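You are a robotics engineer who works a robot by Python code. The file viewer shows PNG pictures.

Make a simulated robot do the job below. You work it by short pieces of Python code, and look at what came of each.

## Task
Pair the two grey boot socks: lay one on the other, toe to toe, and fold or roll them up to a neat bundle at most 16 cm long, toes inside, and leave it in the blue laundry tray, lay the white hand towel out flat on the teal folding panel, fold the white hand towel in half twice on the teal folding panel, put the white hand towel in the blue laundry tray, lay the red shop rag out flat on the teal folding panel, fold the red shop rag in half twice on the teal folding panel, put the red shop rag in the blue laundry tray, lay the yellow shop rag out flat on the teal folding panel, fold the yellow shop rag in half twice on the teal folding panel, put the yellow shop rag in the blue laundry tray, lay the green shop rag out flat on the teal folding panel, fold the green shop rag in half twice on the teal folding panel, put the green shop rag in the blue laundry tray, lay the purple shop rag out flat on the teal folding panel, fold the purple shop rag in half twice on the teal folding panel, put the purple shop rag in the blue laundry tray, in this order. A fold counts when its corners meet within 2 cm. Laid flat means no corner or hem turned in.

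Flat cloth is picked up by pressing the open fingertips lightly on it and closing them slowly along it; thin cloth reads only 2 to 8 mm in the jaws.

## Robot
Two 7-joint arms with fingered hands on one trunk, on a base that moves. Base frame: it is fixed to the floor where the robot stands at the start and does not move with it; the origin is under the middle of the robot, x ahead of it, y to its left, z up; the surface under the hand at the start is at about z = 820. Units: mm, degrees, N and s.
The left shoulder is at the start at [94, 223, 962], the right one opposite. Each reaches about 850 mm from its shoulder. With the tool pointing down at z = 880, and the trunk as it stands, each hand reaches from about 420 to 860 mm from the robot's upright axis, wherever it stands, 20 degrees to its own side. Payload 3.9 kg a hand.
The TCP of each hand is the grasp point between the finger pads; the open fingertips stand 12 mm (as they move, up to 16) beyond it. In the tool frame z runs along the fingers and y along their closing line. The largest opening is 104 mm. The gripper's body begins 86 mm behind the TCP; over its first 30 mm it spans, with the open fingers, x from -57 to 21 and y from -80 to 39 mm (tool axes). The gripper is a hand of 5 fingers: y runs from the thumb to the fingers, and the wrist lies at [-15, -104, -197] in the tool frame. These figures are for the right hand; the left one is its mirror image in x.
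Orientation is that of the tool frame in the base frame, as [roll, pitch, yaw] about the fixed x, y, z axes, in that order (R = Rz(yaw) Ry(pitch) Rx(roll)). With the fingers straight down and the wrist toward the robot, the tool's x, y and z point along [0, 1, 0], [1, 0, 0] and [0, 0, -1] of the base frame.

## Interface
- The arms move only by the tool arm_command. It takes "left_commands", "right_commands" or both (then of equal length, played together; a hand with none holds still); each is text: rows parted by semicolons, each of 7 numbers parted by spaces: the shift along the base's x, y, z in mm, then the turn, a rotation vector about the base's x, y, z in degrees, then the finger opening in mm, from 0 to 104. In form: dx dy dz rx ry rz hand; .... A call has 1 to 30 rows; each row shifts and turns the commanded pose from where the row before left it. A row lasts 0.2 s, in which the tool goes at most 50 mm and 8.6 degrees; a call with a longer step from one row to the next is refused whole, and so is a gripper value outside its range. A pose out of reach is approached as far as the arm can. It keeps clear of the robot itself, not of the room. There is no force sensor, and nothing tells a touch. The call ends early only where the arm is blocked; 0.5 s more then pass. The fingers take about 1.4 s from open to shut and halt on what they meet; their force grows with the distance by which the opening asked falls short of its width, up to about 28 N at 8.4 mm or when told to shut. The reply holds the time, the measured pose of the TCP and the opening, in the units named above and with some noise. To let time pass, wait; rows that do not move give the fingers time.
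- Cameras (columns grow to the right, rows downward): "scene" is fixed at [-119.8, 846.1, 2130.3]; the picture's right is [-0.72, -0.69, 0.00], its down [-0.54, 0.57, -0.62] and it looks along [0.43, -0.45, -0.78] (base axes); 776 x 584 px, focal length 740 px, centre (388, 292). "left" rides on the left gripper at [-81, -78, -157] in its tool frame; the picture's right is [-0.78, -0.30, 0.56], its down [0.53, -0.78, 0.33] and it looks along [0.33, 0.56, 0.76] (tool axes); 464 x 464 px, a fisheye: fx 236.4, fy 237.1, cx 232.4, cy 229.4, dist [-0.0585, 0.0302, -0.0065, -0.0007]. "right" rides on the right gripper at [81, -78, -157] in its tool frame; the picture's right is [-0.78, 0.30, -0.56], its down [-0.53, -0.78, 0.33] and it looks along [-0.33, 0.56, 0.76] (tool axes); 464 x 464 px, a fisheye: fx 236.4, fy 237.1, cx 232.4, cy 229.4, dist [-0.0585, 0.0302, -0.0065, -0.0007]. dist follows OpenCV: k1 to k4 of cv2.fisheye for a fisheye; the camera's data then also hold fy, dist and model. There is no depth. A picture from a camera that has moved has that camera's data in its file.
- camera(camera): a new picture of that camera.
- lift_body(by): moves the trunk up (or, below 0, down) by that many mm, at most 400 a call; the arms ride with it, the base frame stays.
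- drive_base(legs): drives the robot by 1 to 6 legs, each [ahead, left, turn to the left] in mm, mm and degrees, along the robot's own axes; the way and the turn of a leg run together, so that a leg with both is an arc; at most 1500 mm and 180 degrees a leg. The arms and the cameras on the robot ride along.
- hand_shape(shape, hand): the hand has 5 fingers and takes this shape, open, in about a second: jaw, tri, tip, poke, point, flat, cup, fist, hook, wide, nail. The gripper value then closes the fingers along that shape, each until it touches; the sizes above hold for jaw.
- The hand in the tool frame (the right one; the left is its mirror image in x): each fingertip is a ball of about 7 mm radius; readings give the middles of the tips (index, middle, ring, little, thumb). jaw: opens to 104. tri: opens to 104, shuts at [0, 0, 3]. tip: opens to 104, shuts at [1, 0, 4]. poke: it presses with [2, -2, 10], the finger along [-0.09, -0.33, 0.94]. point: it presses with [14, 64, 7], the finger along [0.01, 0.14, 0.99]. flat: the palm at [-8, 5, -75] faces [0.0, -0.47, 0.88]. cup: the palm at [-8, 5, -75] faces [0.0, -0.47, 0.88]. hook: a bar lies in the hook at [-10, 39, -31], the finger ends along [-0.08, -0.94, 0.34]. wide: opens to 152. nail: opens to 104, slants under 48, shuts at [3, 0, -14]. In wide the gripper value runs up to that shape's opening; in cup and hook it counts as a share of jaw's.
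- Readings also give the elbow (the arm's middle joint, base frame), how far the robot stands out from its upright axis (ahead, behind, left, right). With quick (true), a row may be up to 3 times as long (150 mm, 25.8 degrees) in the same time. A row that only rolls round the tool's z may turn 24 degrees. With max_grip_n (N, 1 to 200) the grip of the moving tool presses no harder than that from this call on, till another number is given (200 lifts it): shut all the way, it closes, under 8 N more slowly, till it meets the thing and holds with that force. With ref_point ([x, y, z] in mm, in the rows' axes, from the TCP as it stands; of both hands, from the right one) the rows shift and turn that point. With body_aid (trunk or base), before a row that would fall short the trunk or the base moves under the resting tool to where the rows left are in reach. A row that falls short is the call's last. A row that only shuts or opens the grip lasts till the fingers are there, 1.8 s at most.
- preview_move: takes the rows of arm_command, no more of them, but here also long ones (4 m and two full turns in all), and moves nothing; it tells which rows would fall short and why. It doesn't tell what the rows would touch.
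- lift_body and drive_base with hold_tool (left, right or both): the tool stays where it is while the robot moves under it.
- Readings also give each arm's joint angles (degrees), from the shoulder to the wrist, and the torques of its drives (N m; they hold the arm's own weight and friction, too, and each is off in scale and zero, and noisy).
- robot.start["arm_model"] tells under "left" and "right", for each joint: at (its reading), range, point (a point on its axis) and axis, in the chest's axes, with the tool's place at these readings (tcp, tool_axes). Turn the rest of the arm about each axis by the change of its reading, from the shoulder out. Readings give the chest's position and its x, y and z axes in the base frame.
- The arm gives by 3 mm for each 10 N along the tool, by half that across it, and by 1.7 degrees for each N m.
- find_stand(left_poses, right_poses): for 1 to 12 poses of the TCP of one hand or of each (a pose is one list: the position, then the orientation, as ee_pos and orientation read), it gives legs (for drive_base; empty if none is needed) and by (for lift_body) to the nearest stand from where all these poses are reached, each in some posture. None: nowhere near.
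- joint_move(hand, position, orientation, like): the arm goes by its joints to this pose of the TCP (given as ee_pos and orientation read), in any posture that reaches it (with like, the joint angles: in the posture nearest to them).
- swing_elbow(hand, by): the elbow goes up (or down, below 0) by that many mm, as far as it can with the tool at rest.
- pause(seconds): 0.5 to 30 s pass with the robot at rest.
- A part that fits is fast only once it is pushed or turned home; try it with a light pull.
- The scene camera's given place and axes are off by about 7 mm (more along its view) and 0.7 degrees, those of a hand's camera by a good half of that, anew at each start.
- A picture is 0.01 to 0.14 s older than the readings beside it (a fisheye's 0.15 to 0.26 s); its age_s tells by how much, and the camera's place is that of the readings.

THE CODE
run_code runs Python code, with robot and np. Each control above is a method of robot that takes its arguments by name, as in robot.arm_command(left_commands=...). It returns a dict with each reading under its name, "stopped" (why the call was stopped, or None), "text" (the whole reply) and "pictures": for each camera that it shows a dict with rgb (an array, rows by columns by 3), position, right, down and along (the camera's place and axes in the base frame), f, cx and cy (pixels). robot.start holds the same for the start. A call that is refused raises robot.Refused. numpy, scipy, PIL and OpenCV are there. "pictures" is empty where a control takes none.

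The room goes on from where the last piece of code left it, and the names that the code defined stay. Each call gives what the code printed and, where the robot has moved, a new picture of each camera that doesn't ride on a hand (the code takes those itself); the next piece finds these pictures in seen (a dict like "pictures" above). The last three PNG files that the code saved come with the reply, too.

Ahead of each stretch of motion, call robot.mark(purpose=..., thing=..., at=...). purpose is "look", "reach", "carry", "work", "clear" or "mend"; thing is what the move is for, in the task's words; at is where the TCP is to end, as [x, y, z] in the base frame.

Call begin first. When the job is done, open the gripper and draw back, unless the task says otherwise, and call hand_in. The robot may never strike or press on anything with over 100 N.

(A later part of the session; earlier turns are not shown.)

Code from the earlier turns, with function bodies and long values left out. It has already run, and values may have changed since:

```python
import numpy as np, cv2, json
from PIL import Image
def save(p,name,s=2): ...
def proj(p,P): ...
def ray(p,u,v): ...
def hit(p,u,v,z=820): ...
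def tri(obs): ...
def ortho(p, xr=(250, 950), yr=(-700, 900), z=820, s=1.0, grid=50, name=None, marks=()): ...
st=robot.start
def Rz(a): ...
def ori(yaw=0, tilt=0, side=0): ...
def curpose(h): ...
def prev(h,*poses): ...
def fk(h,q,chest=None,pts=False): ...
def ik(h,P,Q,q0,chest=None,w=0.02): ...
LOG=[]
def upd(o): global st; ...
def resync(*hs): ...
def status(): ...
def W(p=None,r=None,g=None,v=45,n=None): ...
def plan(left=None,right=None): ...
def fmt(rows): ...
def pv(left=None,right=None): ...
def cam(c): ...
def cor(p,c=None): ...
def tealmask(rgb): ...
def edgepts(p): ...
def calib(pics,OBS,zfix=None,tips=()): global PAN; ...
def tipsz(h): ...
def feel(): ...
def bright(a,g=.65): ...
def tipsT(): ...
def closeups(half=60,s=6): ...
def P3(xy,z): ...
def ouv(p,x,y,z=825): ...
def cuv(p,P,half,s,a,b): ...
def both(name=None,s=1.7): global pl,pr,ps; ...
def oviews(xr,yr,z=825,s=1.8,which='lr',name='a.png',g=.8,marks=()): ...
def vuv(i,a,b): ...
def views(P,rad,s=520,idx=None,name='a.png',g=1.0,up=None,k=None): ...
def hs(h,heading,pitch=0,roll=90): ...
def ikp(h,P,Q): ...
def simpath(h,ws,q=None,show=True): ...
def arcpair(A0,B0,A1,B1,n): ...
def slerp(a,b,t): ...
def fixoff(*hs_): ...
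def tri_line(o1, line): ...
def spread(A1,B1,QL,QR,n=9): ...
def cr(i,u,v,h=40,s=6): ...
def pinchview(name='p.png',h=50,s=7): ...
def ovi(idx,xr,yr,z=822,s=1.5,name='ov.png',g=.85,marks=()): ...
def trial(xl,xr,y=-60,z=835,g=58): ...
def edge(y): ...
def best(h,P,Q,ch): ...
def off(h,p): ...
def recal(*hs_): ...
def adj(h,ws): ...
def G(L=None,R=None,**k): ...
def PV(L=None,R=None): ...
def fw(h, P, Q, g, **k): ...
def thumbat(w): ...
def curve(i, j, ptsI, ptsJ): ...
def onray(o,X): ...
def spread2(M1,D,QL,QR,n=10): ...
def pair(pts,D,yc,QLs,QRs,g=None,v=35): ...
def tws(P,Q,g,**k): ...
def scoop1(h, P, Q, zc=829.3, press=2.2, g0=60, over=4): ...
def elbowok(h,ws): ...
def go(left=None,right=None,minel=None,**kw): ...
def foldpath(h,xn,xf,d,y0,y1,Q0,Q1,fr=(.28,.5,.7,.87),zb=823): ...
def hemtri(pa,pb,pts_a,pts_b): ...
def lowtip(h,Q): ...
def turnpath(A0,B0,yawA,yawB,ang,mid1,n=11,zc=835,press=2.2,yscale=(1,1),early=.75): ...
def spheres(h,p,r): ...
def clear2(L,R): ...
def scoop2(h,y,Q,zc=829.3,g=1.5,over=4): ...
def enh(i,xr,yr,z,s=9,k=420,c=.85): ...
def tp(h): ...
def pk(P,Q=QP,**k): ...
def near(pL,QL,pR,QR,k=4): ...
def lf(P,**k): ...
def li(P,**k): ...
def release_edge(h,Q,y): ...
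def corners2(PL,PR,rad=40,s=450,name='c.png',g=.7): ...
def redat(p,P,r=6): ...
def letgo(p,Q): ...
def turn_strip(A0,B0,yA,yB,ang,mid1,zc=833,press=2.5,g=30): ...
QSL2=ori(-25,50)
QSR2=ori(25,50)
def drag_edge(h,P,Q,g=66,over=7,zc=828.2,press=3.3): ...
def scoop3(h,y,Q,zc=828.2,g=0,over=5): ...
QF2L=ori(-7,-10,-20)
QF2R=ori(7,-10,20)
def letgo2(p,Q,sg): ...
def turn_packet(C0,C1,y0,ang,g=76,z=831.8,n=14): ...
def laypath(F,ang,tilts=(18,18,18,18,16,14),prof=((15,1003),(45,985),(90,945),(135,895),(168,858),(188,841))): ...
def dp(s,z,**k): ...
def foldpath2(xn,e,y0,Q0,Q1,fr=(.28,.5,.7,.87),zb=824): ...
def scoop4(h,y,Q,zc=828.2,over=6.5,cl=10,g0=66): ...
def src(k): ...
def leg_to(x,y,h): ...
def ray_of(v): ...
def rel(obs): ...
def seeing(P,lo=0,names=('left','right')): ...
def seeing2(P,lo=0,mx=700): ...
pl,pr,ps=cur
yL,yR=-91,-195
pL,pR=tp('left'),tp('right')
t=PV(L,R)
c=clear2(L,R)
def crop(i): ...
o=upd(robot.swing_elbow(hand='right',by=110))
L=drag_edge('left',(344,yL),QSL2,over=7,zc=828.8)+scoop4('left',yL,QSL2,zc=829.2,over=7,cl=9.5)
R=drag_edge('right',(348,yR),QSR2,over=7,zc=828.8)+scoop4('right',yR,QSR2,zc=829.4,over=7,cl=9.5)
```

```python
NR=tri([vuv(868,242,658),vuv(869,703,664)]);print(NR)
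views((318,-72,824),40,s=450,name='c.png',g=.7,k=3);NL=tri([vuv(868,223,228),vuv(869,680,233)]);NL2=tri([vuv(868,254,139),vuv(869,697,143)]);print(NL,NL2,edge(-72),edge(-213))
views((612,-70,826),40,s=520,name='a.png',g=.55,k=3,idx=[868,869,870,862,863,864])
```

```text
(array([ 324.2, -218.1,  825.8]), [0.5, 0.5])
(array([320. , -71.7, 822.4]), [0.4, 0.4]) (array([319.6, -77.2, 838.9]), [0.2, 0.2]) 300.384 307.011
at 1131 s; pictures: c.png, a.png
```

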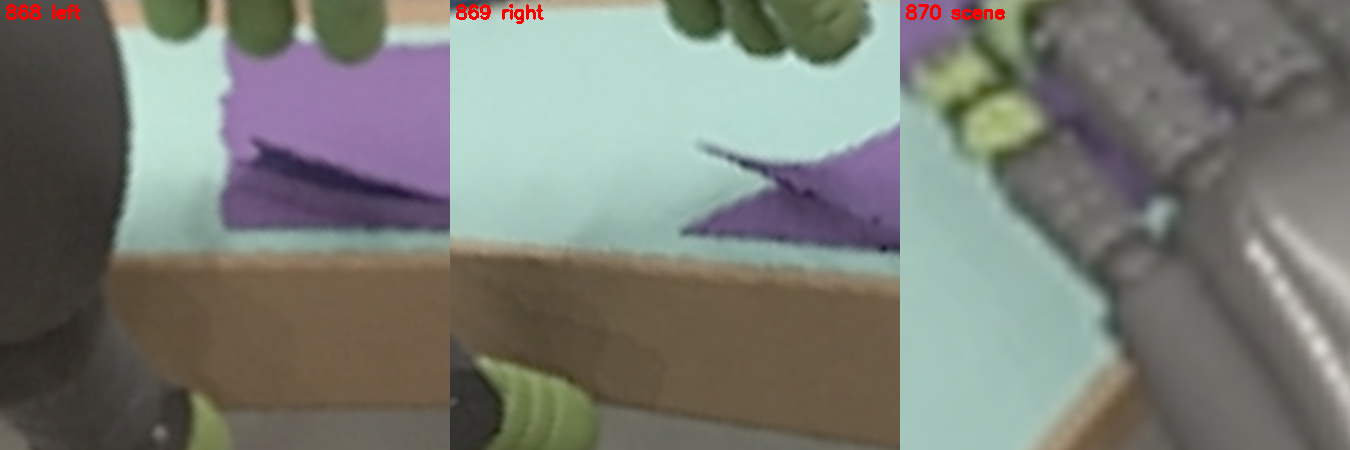

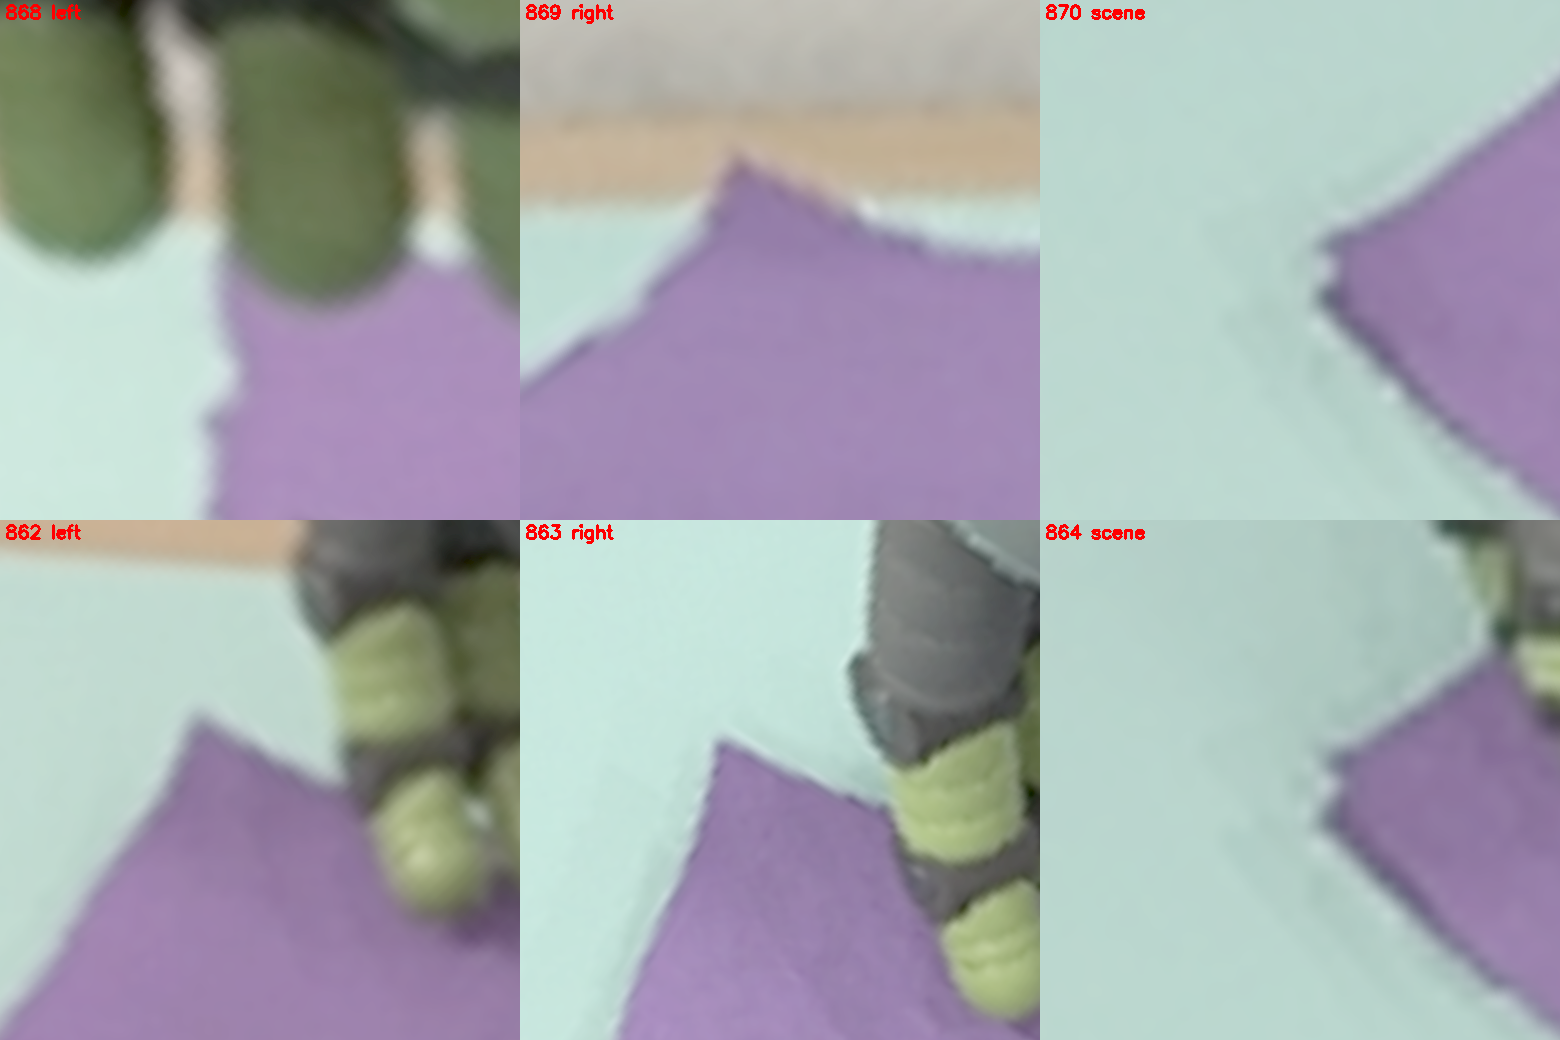

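```python
yL,yR=-91,-197;xL,xR=344.5,348
robot.mark(purpose='work',thing='purple shop rag',at=[282,-81,800])
L=drag_edge('left',(xL,yL),QSL2,over=7,zc=828.8);R=drag_edge('right',(xR,yR),QSR2,over=7,zc=828.8)
L[0]['n']=2;R[0]['n']=2
t=PV(L,R);print(t);assert t=='every row is in reach'
G(L,R,quiet=True);both('b.png');feel();print(st['right_elbow'],len(LOG))
corners2((edge(yL),yL,822),(edge(yR),yR,822),g=.55)
```

```text
left maxerr 0 min elbow z 935 min wrist z 844 q [37, 44, -92, 118, -63, -57, 105] elbow [40.0, 309.0, 935.0] wrist [90.0, 25.0, 844.0]
right maxerr 0 min elbow z 997 min wrist z 843 q [58, 46, -117, 118, -61, -69, 118] elbow [96.0, -573.0, 997.0] wrist [95.0, -313.0, 843.0]
every row is in reach
left cmdz 797.0 z 798.2 tips [820.5 820.  822.9 831.4 757. ] gap 68.0 tq [6.23, 4.47, 2.63, 3.96, -0.22, 0.13, -0.01]
right cmdz 796.3 z 797.6 tips [820.  820.7 821.6 830.3 756.9] gap 65.9 tq [6.59, 4.36, 3.36, 2.94, -0.27, -0.12, -0.05]
[99.3, -569.6, 996.4] 874
at 1134 s; pictures: scene, b.png, c.png
```

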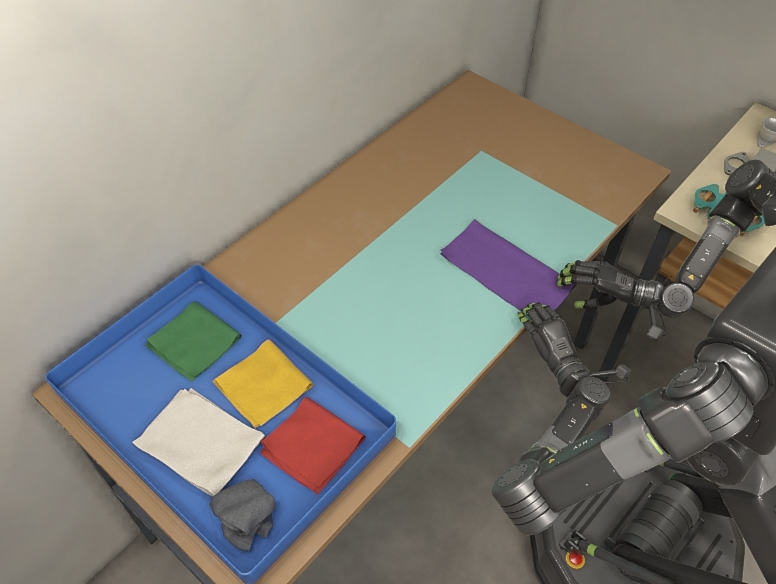

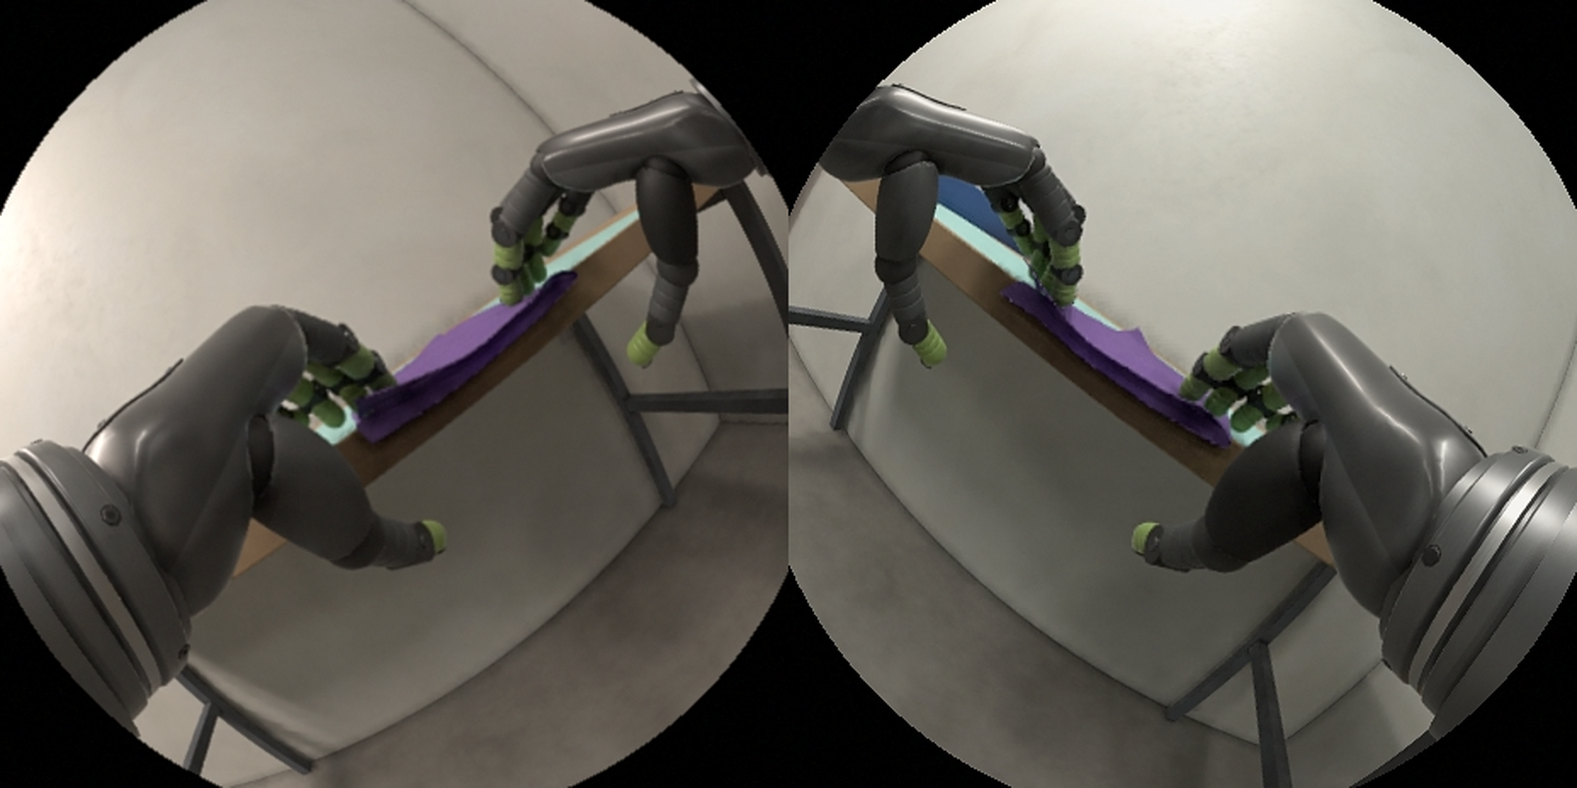

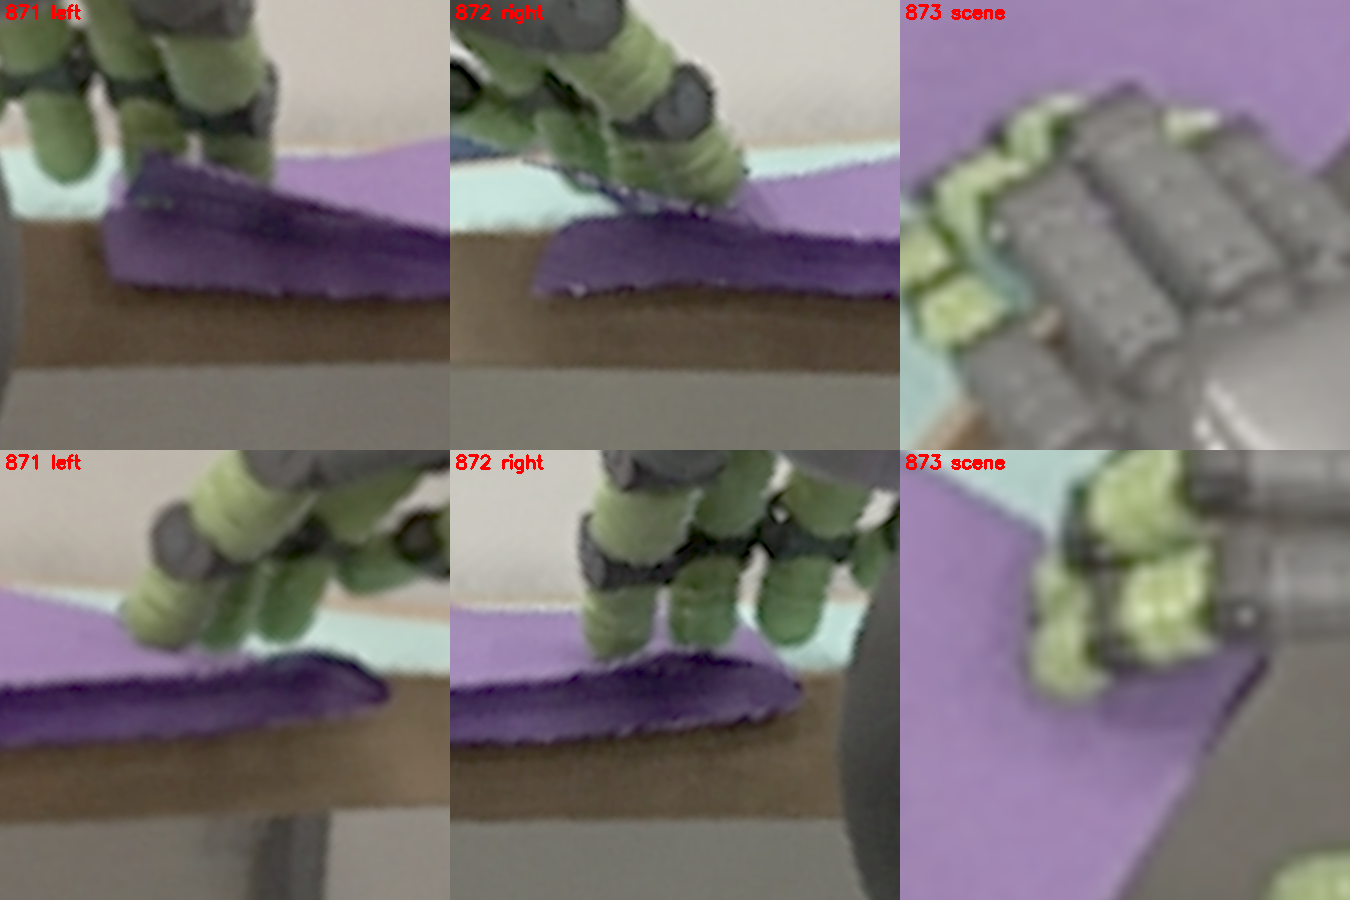

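```python
print('R crease end',tri([vuv(871,391,693),vuv(872,803,688)]),edge(-217))
views((edge(yL),yL,822),40,s=700,name='c.png',g=.55,k=2,idx=[871,872])
T=tri([vuv(871,112*700/450,279*700/450),vuv(872,(533-450)*700/450,294*700/450)]);print(T,edge(T[0][1]))
print(tri([vuv(871,146*700/450,149*700/450),vuv(872,(523-450)*700/450,160*700/450)]))
print(tipsz('left').round(1)[:2],tipsz('right').round(1)[:2])
```

```text
R crease end (array([ 285.2, -218.1,  821.6]), [0.0, 0.0]) 307.199
(array([284.2, -71.5, 813.4]), [1.3, 1.3]) 300.3605
(array([276.7, -76.8, 835.9]), [0.2, 0.2])
[[307.7 -96.1 827.5]
 [314.8 -81.3 827. ]] [[ 309.9 -187.   827. ]
 [ 317.9 -202.7  827.7]]
at 1134 s; pictures: c.png
```

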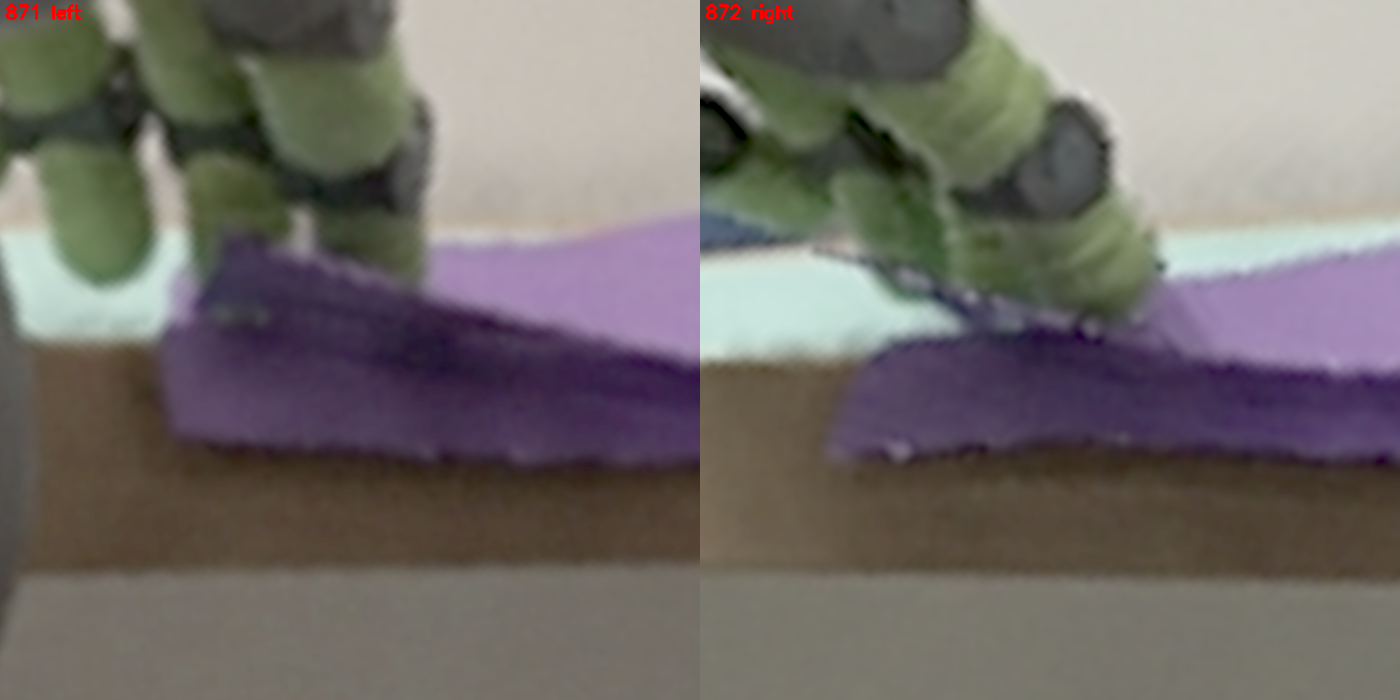

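```python
robot.mark(purpose='work',thing='purple shop rag',at=[304,-90,856])
L=scoop4('left',yL,QSL2,zc=829.2,over=7,cl=9.5);R=scoop4('right',yR,QSR2,zc=829.4,over=7,cl=9.5)
L+=[W(L[3]['p']+[10,0,24],QSL2,0,n=2)];R+=[W(R[3]['p']+[10,0,24],QSR2,0,n=2)]
t=PV(L,R);assert t=='every row is in reach'
G(L,R,quiet=True);both('b.png');print(st['left_fingertips'],st['right_fingertips'],tp('left'),tp('right'))
corners2(tp('left'),tp('right'),g=.5)
oviews((275,625),(-255,-25),z=824,s=2,which='s',name='a.png',g=.55)
```

```text
left maxerr 0 min elbow z 938 min wrist z 850 q [44, 45, -89, 125, -50, -58, 96] elbow [63.0, 310.0, 954.0] wrist [112.0, 16.0, 903.0]
right maxerr 0 min elbow z 1000 min wrist z 849 q [66, 47, -114, 126, -50, -67, 112] elbow [109.0, -581.0, 1025.0] wrist [117.0, -304.0, 903.0]
[[-7.7, 6.0, 4.4], [10.7, 5.5, 5.6], [27.4, -0.4, -0.1], [42.8, 1.9, -12.2], [-0.7, -9.0, 5.5]] [[6.2, -0.9, 3.7], [-12.3, -2.1, 2.5], [-27.2, 0.2, -0.1], [-43.2, 0.3, -12.4], [-0.4, -13.0, 1.4]] [303.14313107 -90.19871326 856.65172429] [ 308.12513107 -197.80128674  856.85172429]
at 1138 s; pictures: scene, b.png, c.png, a.png
```

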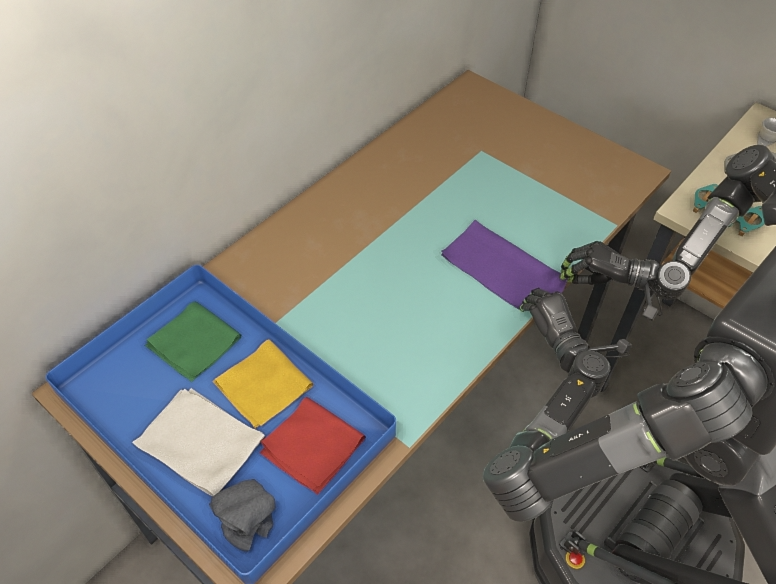

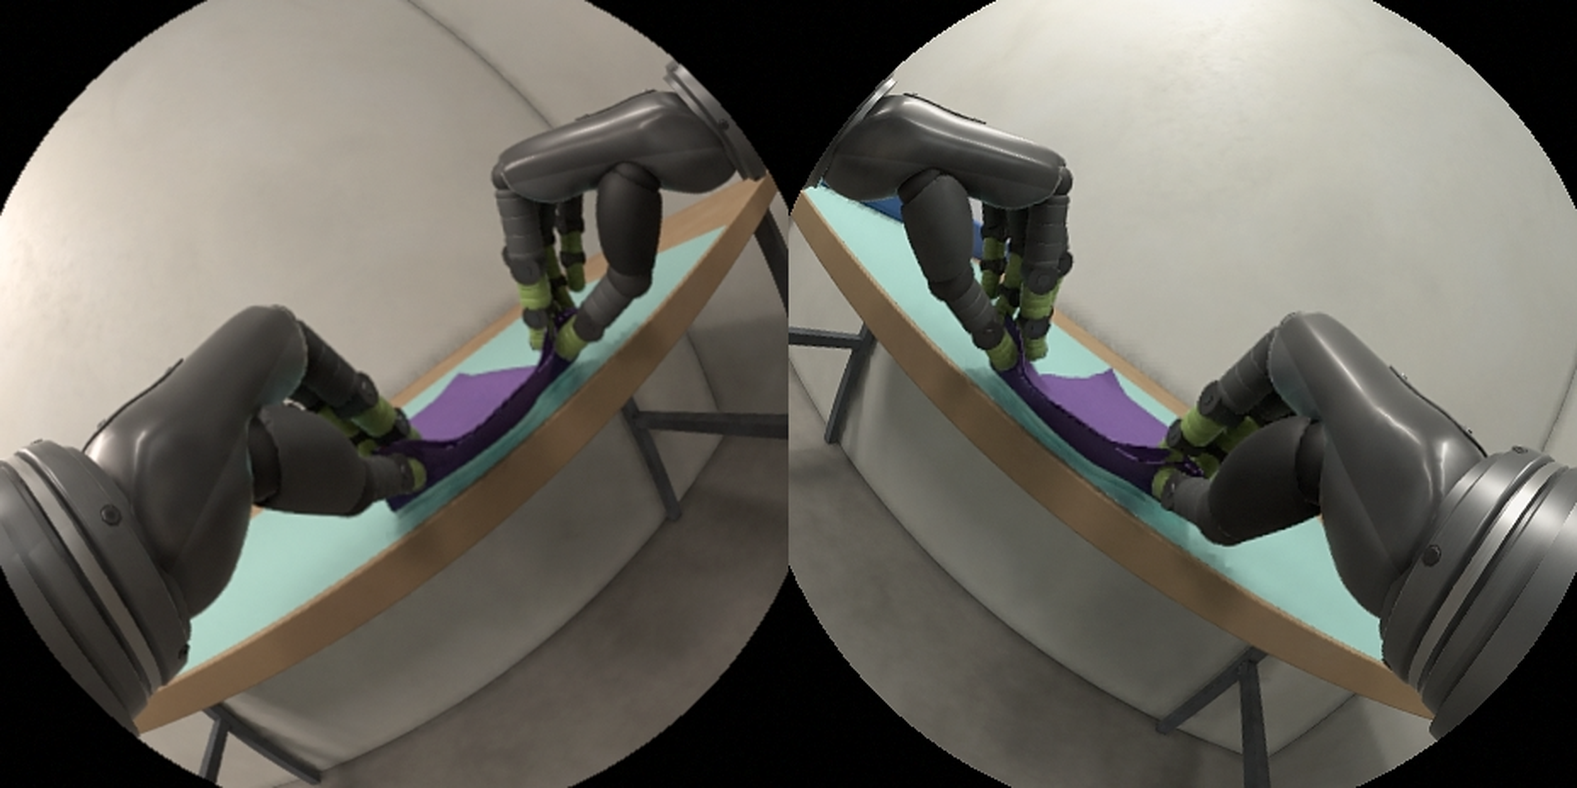

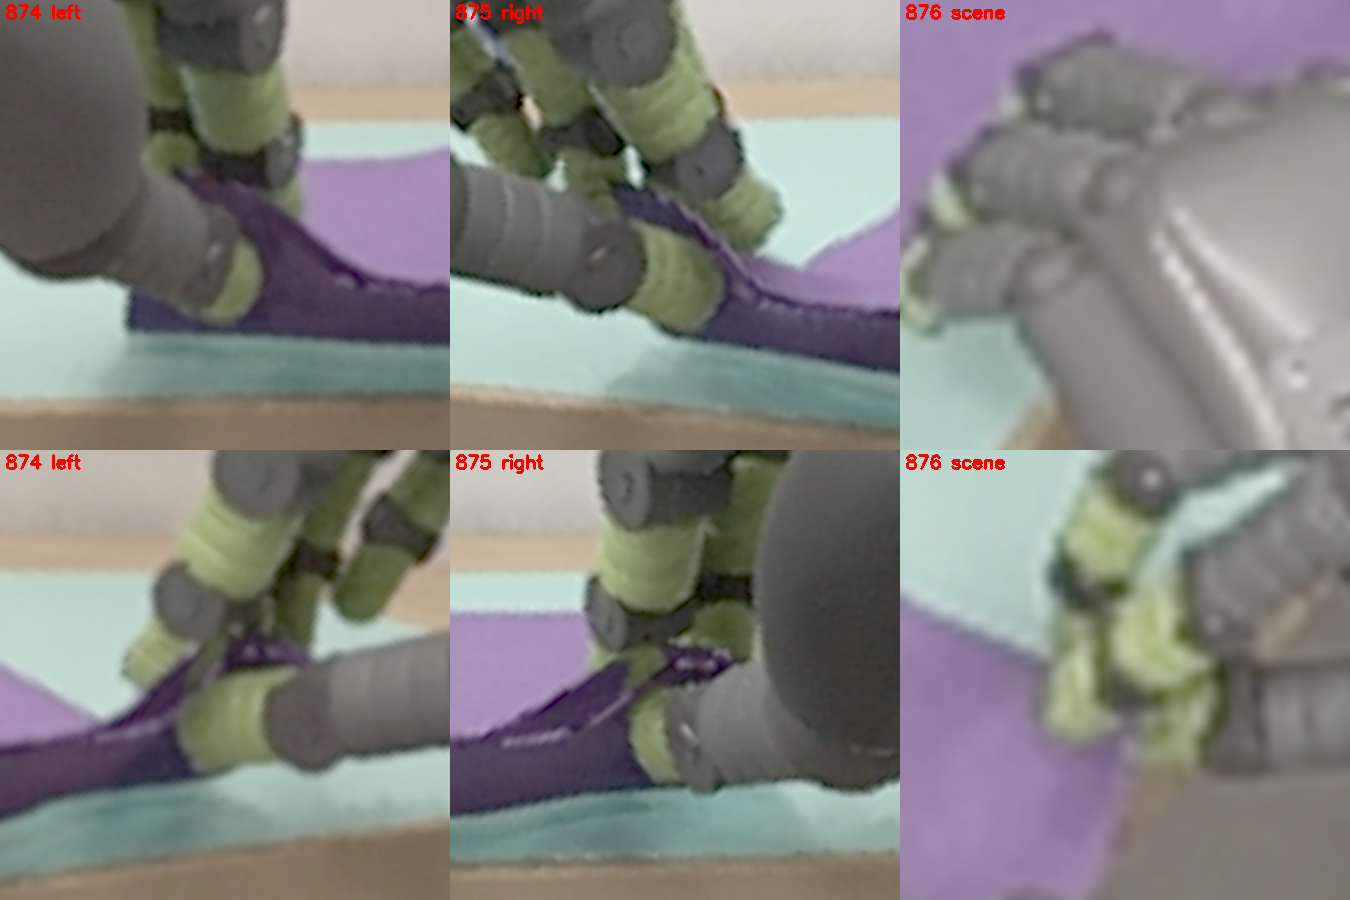

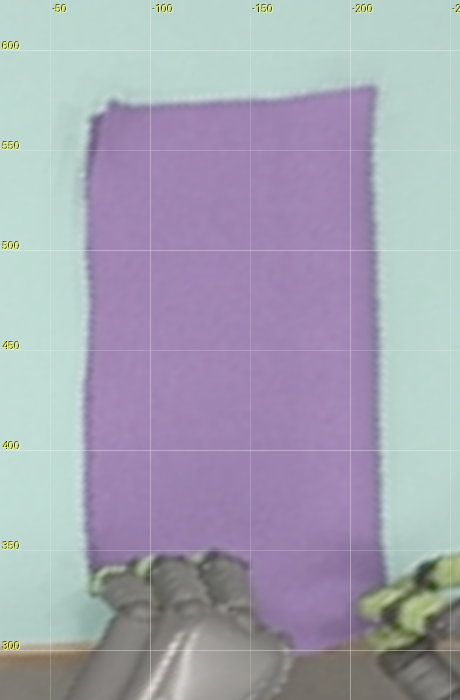

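```python
pL,pR=tp('left'),tp('right')
eL=np.array([544,-87.5,843.]);eR=np.array([550,-193,844.])
robot.mark(purpose='work',thing='purple shop rag',at=list(eL))
L=foldpath2(300,eL,pL[1],QSL2,QF2L,zb=825);R=foldpath2(305,eR,pR[1],QSR2,QF2R,zb=825)
t=PV(L,R);c=clear2(L,R);print([np.round(w['p']) for w in L],t,c);assert c[0]>12 and t=='every row is in reach'
G(L,R,quiet=True);both('b.png')
oviews((405,625),(-255,-25),z=827,s=2.2,which='lrs',name='a.png',g=.55)
cur=(pl,pr,ps);pl,pr,ps=LOG[787],LOG[788],LOG[789];oviews((400,620),(-135,95),z=827,s=2.2,which='lrs',name='c.png',g=.55);a=np.array(Image.open('c.png'))
pl,pr,ps=LOG[790],LOG[791],LOG[792];oviews((400,620),(-135,95),z=827,s=2.2,which='lrs',name='c.png',g=.55);Image.fromarray(np.vstack([a,np.array(Image.open('c.png'))])).save('c.png');pl,pr,ps=cur
```

```text
left maxerr 0 min elbow z 976 min wrist z 943 q [78, 12, -76, 46, 76, -55, 32] elbow [217.0, 146.0, 1063.0] wrist [483.0, 2.0, 1041.0]
right maxerr 0 min elbow z 1054 min wrist z 943 q [88, 14, -101, 45, 101, -45, 29] elbow [224.0, -414.0, 1107.0] wrist [489.0, -283.0, 1041.0]
[array([368., -89., 904.]), array([422., -89., 946.]), array([471., -88., 905.]), array([512., -88., 864.]), array([544., -88., 843.])] every row is in reach (17, 13)
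at 1141 s; pictures: scene, b.png, a.png, c.png
```

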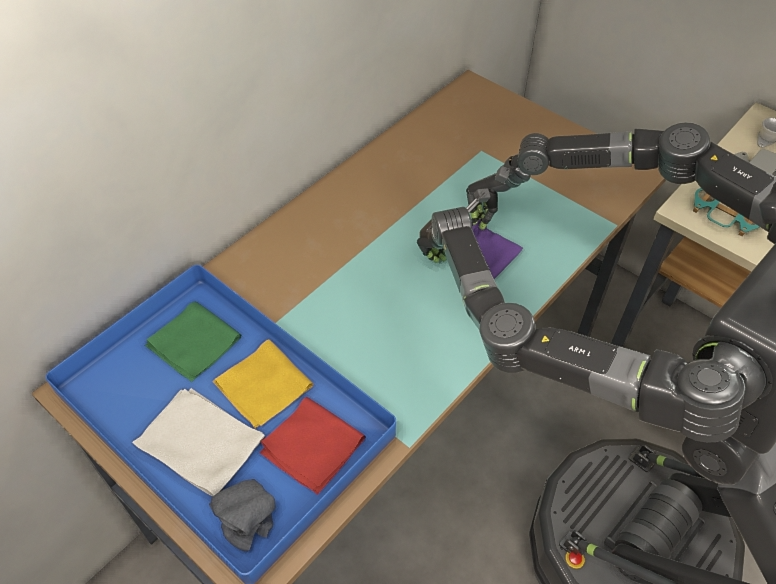

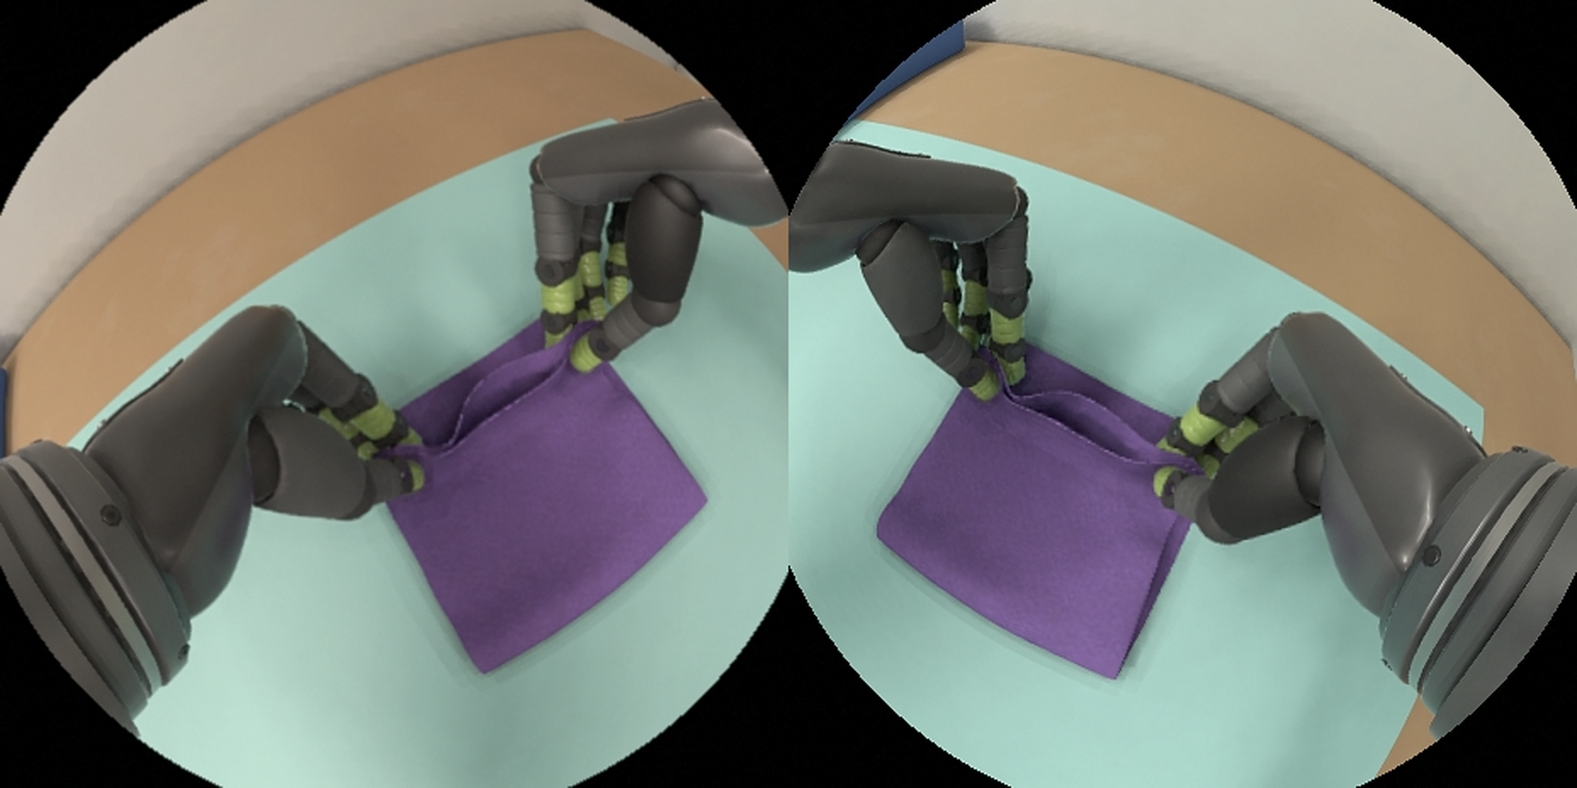

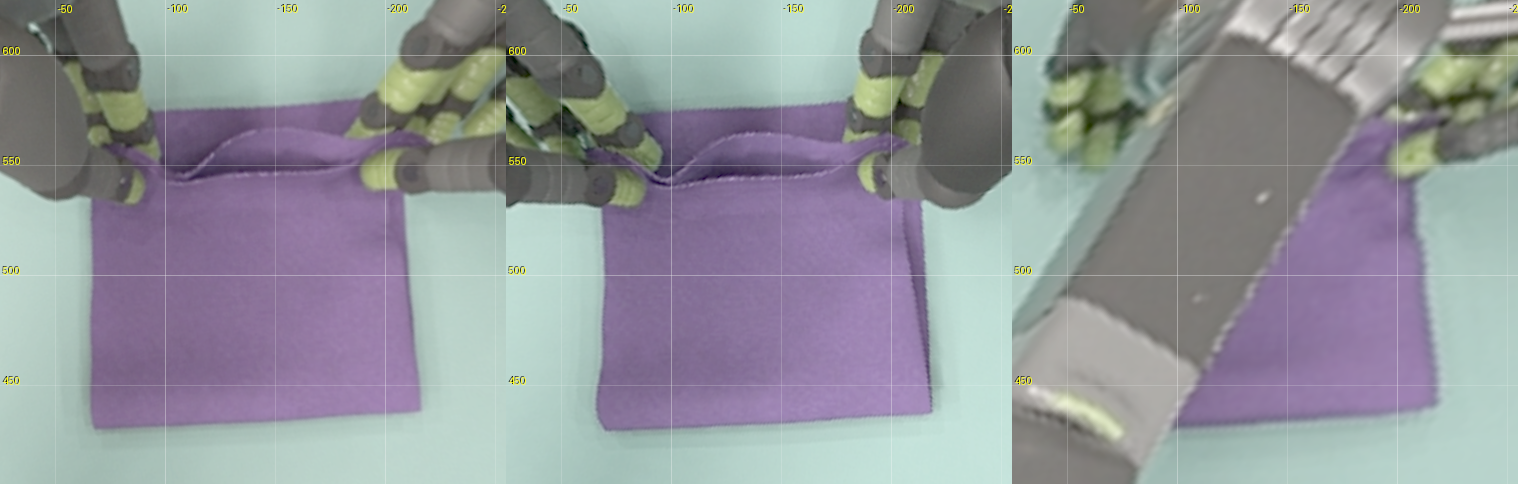

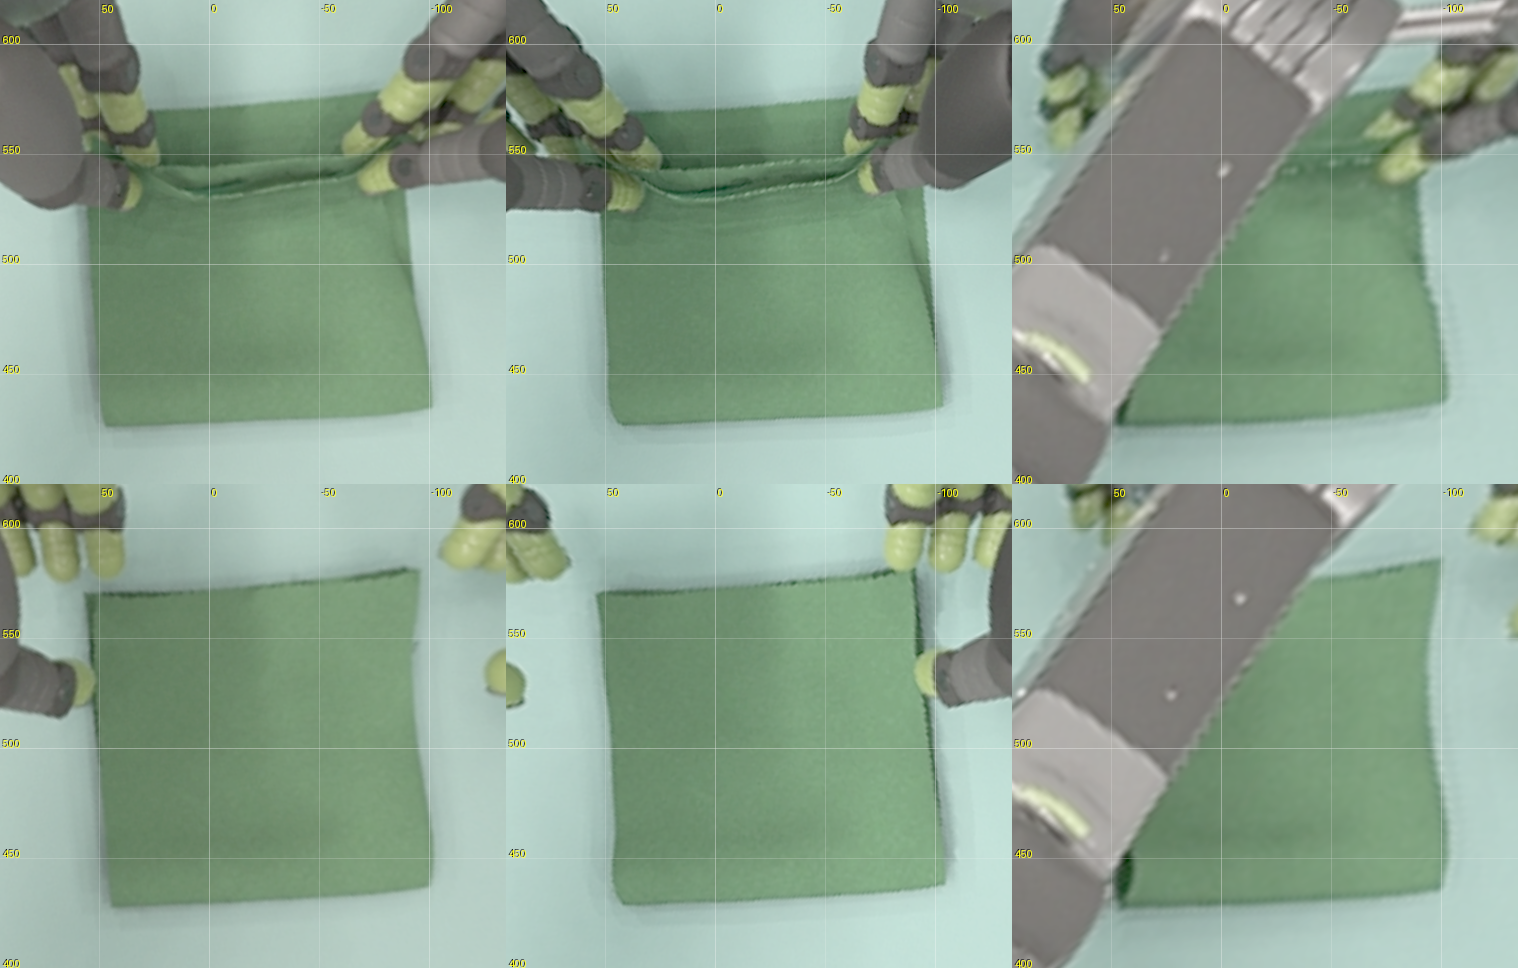

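```python
pL,pR=tp('left')+[-1,0,-1],tp('right')+[-1,-2,-1]
robot.mark(purpose='clear',thing='purple shop rag',at=list(pL+[0,18,45]))
G(letgo2(pL,QF2L,1),letgo2(pR,QF2R,-1),quiet=True);upd(robot.pause(seconds=1));both('b.png')
oviews((405,625),(-255,-25),z=827,s=2.2,which='lrs',name='a.png',g=.55)
corners2((570,-68,828),(578,-210,832),rad=35,g=.55);print(len(LOG))
```

```text
883
at 1145 s; pictures: scene, b.png, a.png, c.png
```

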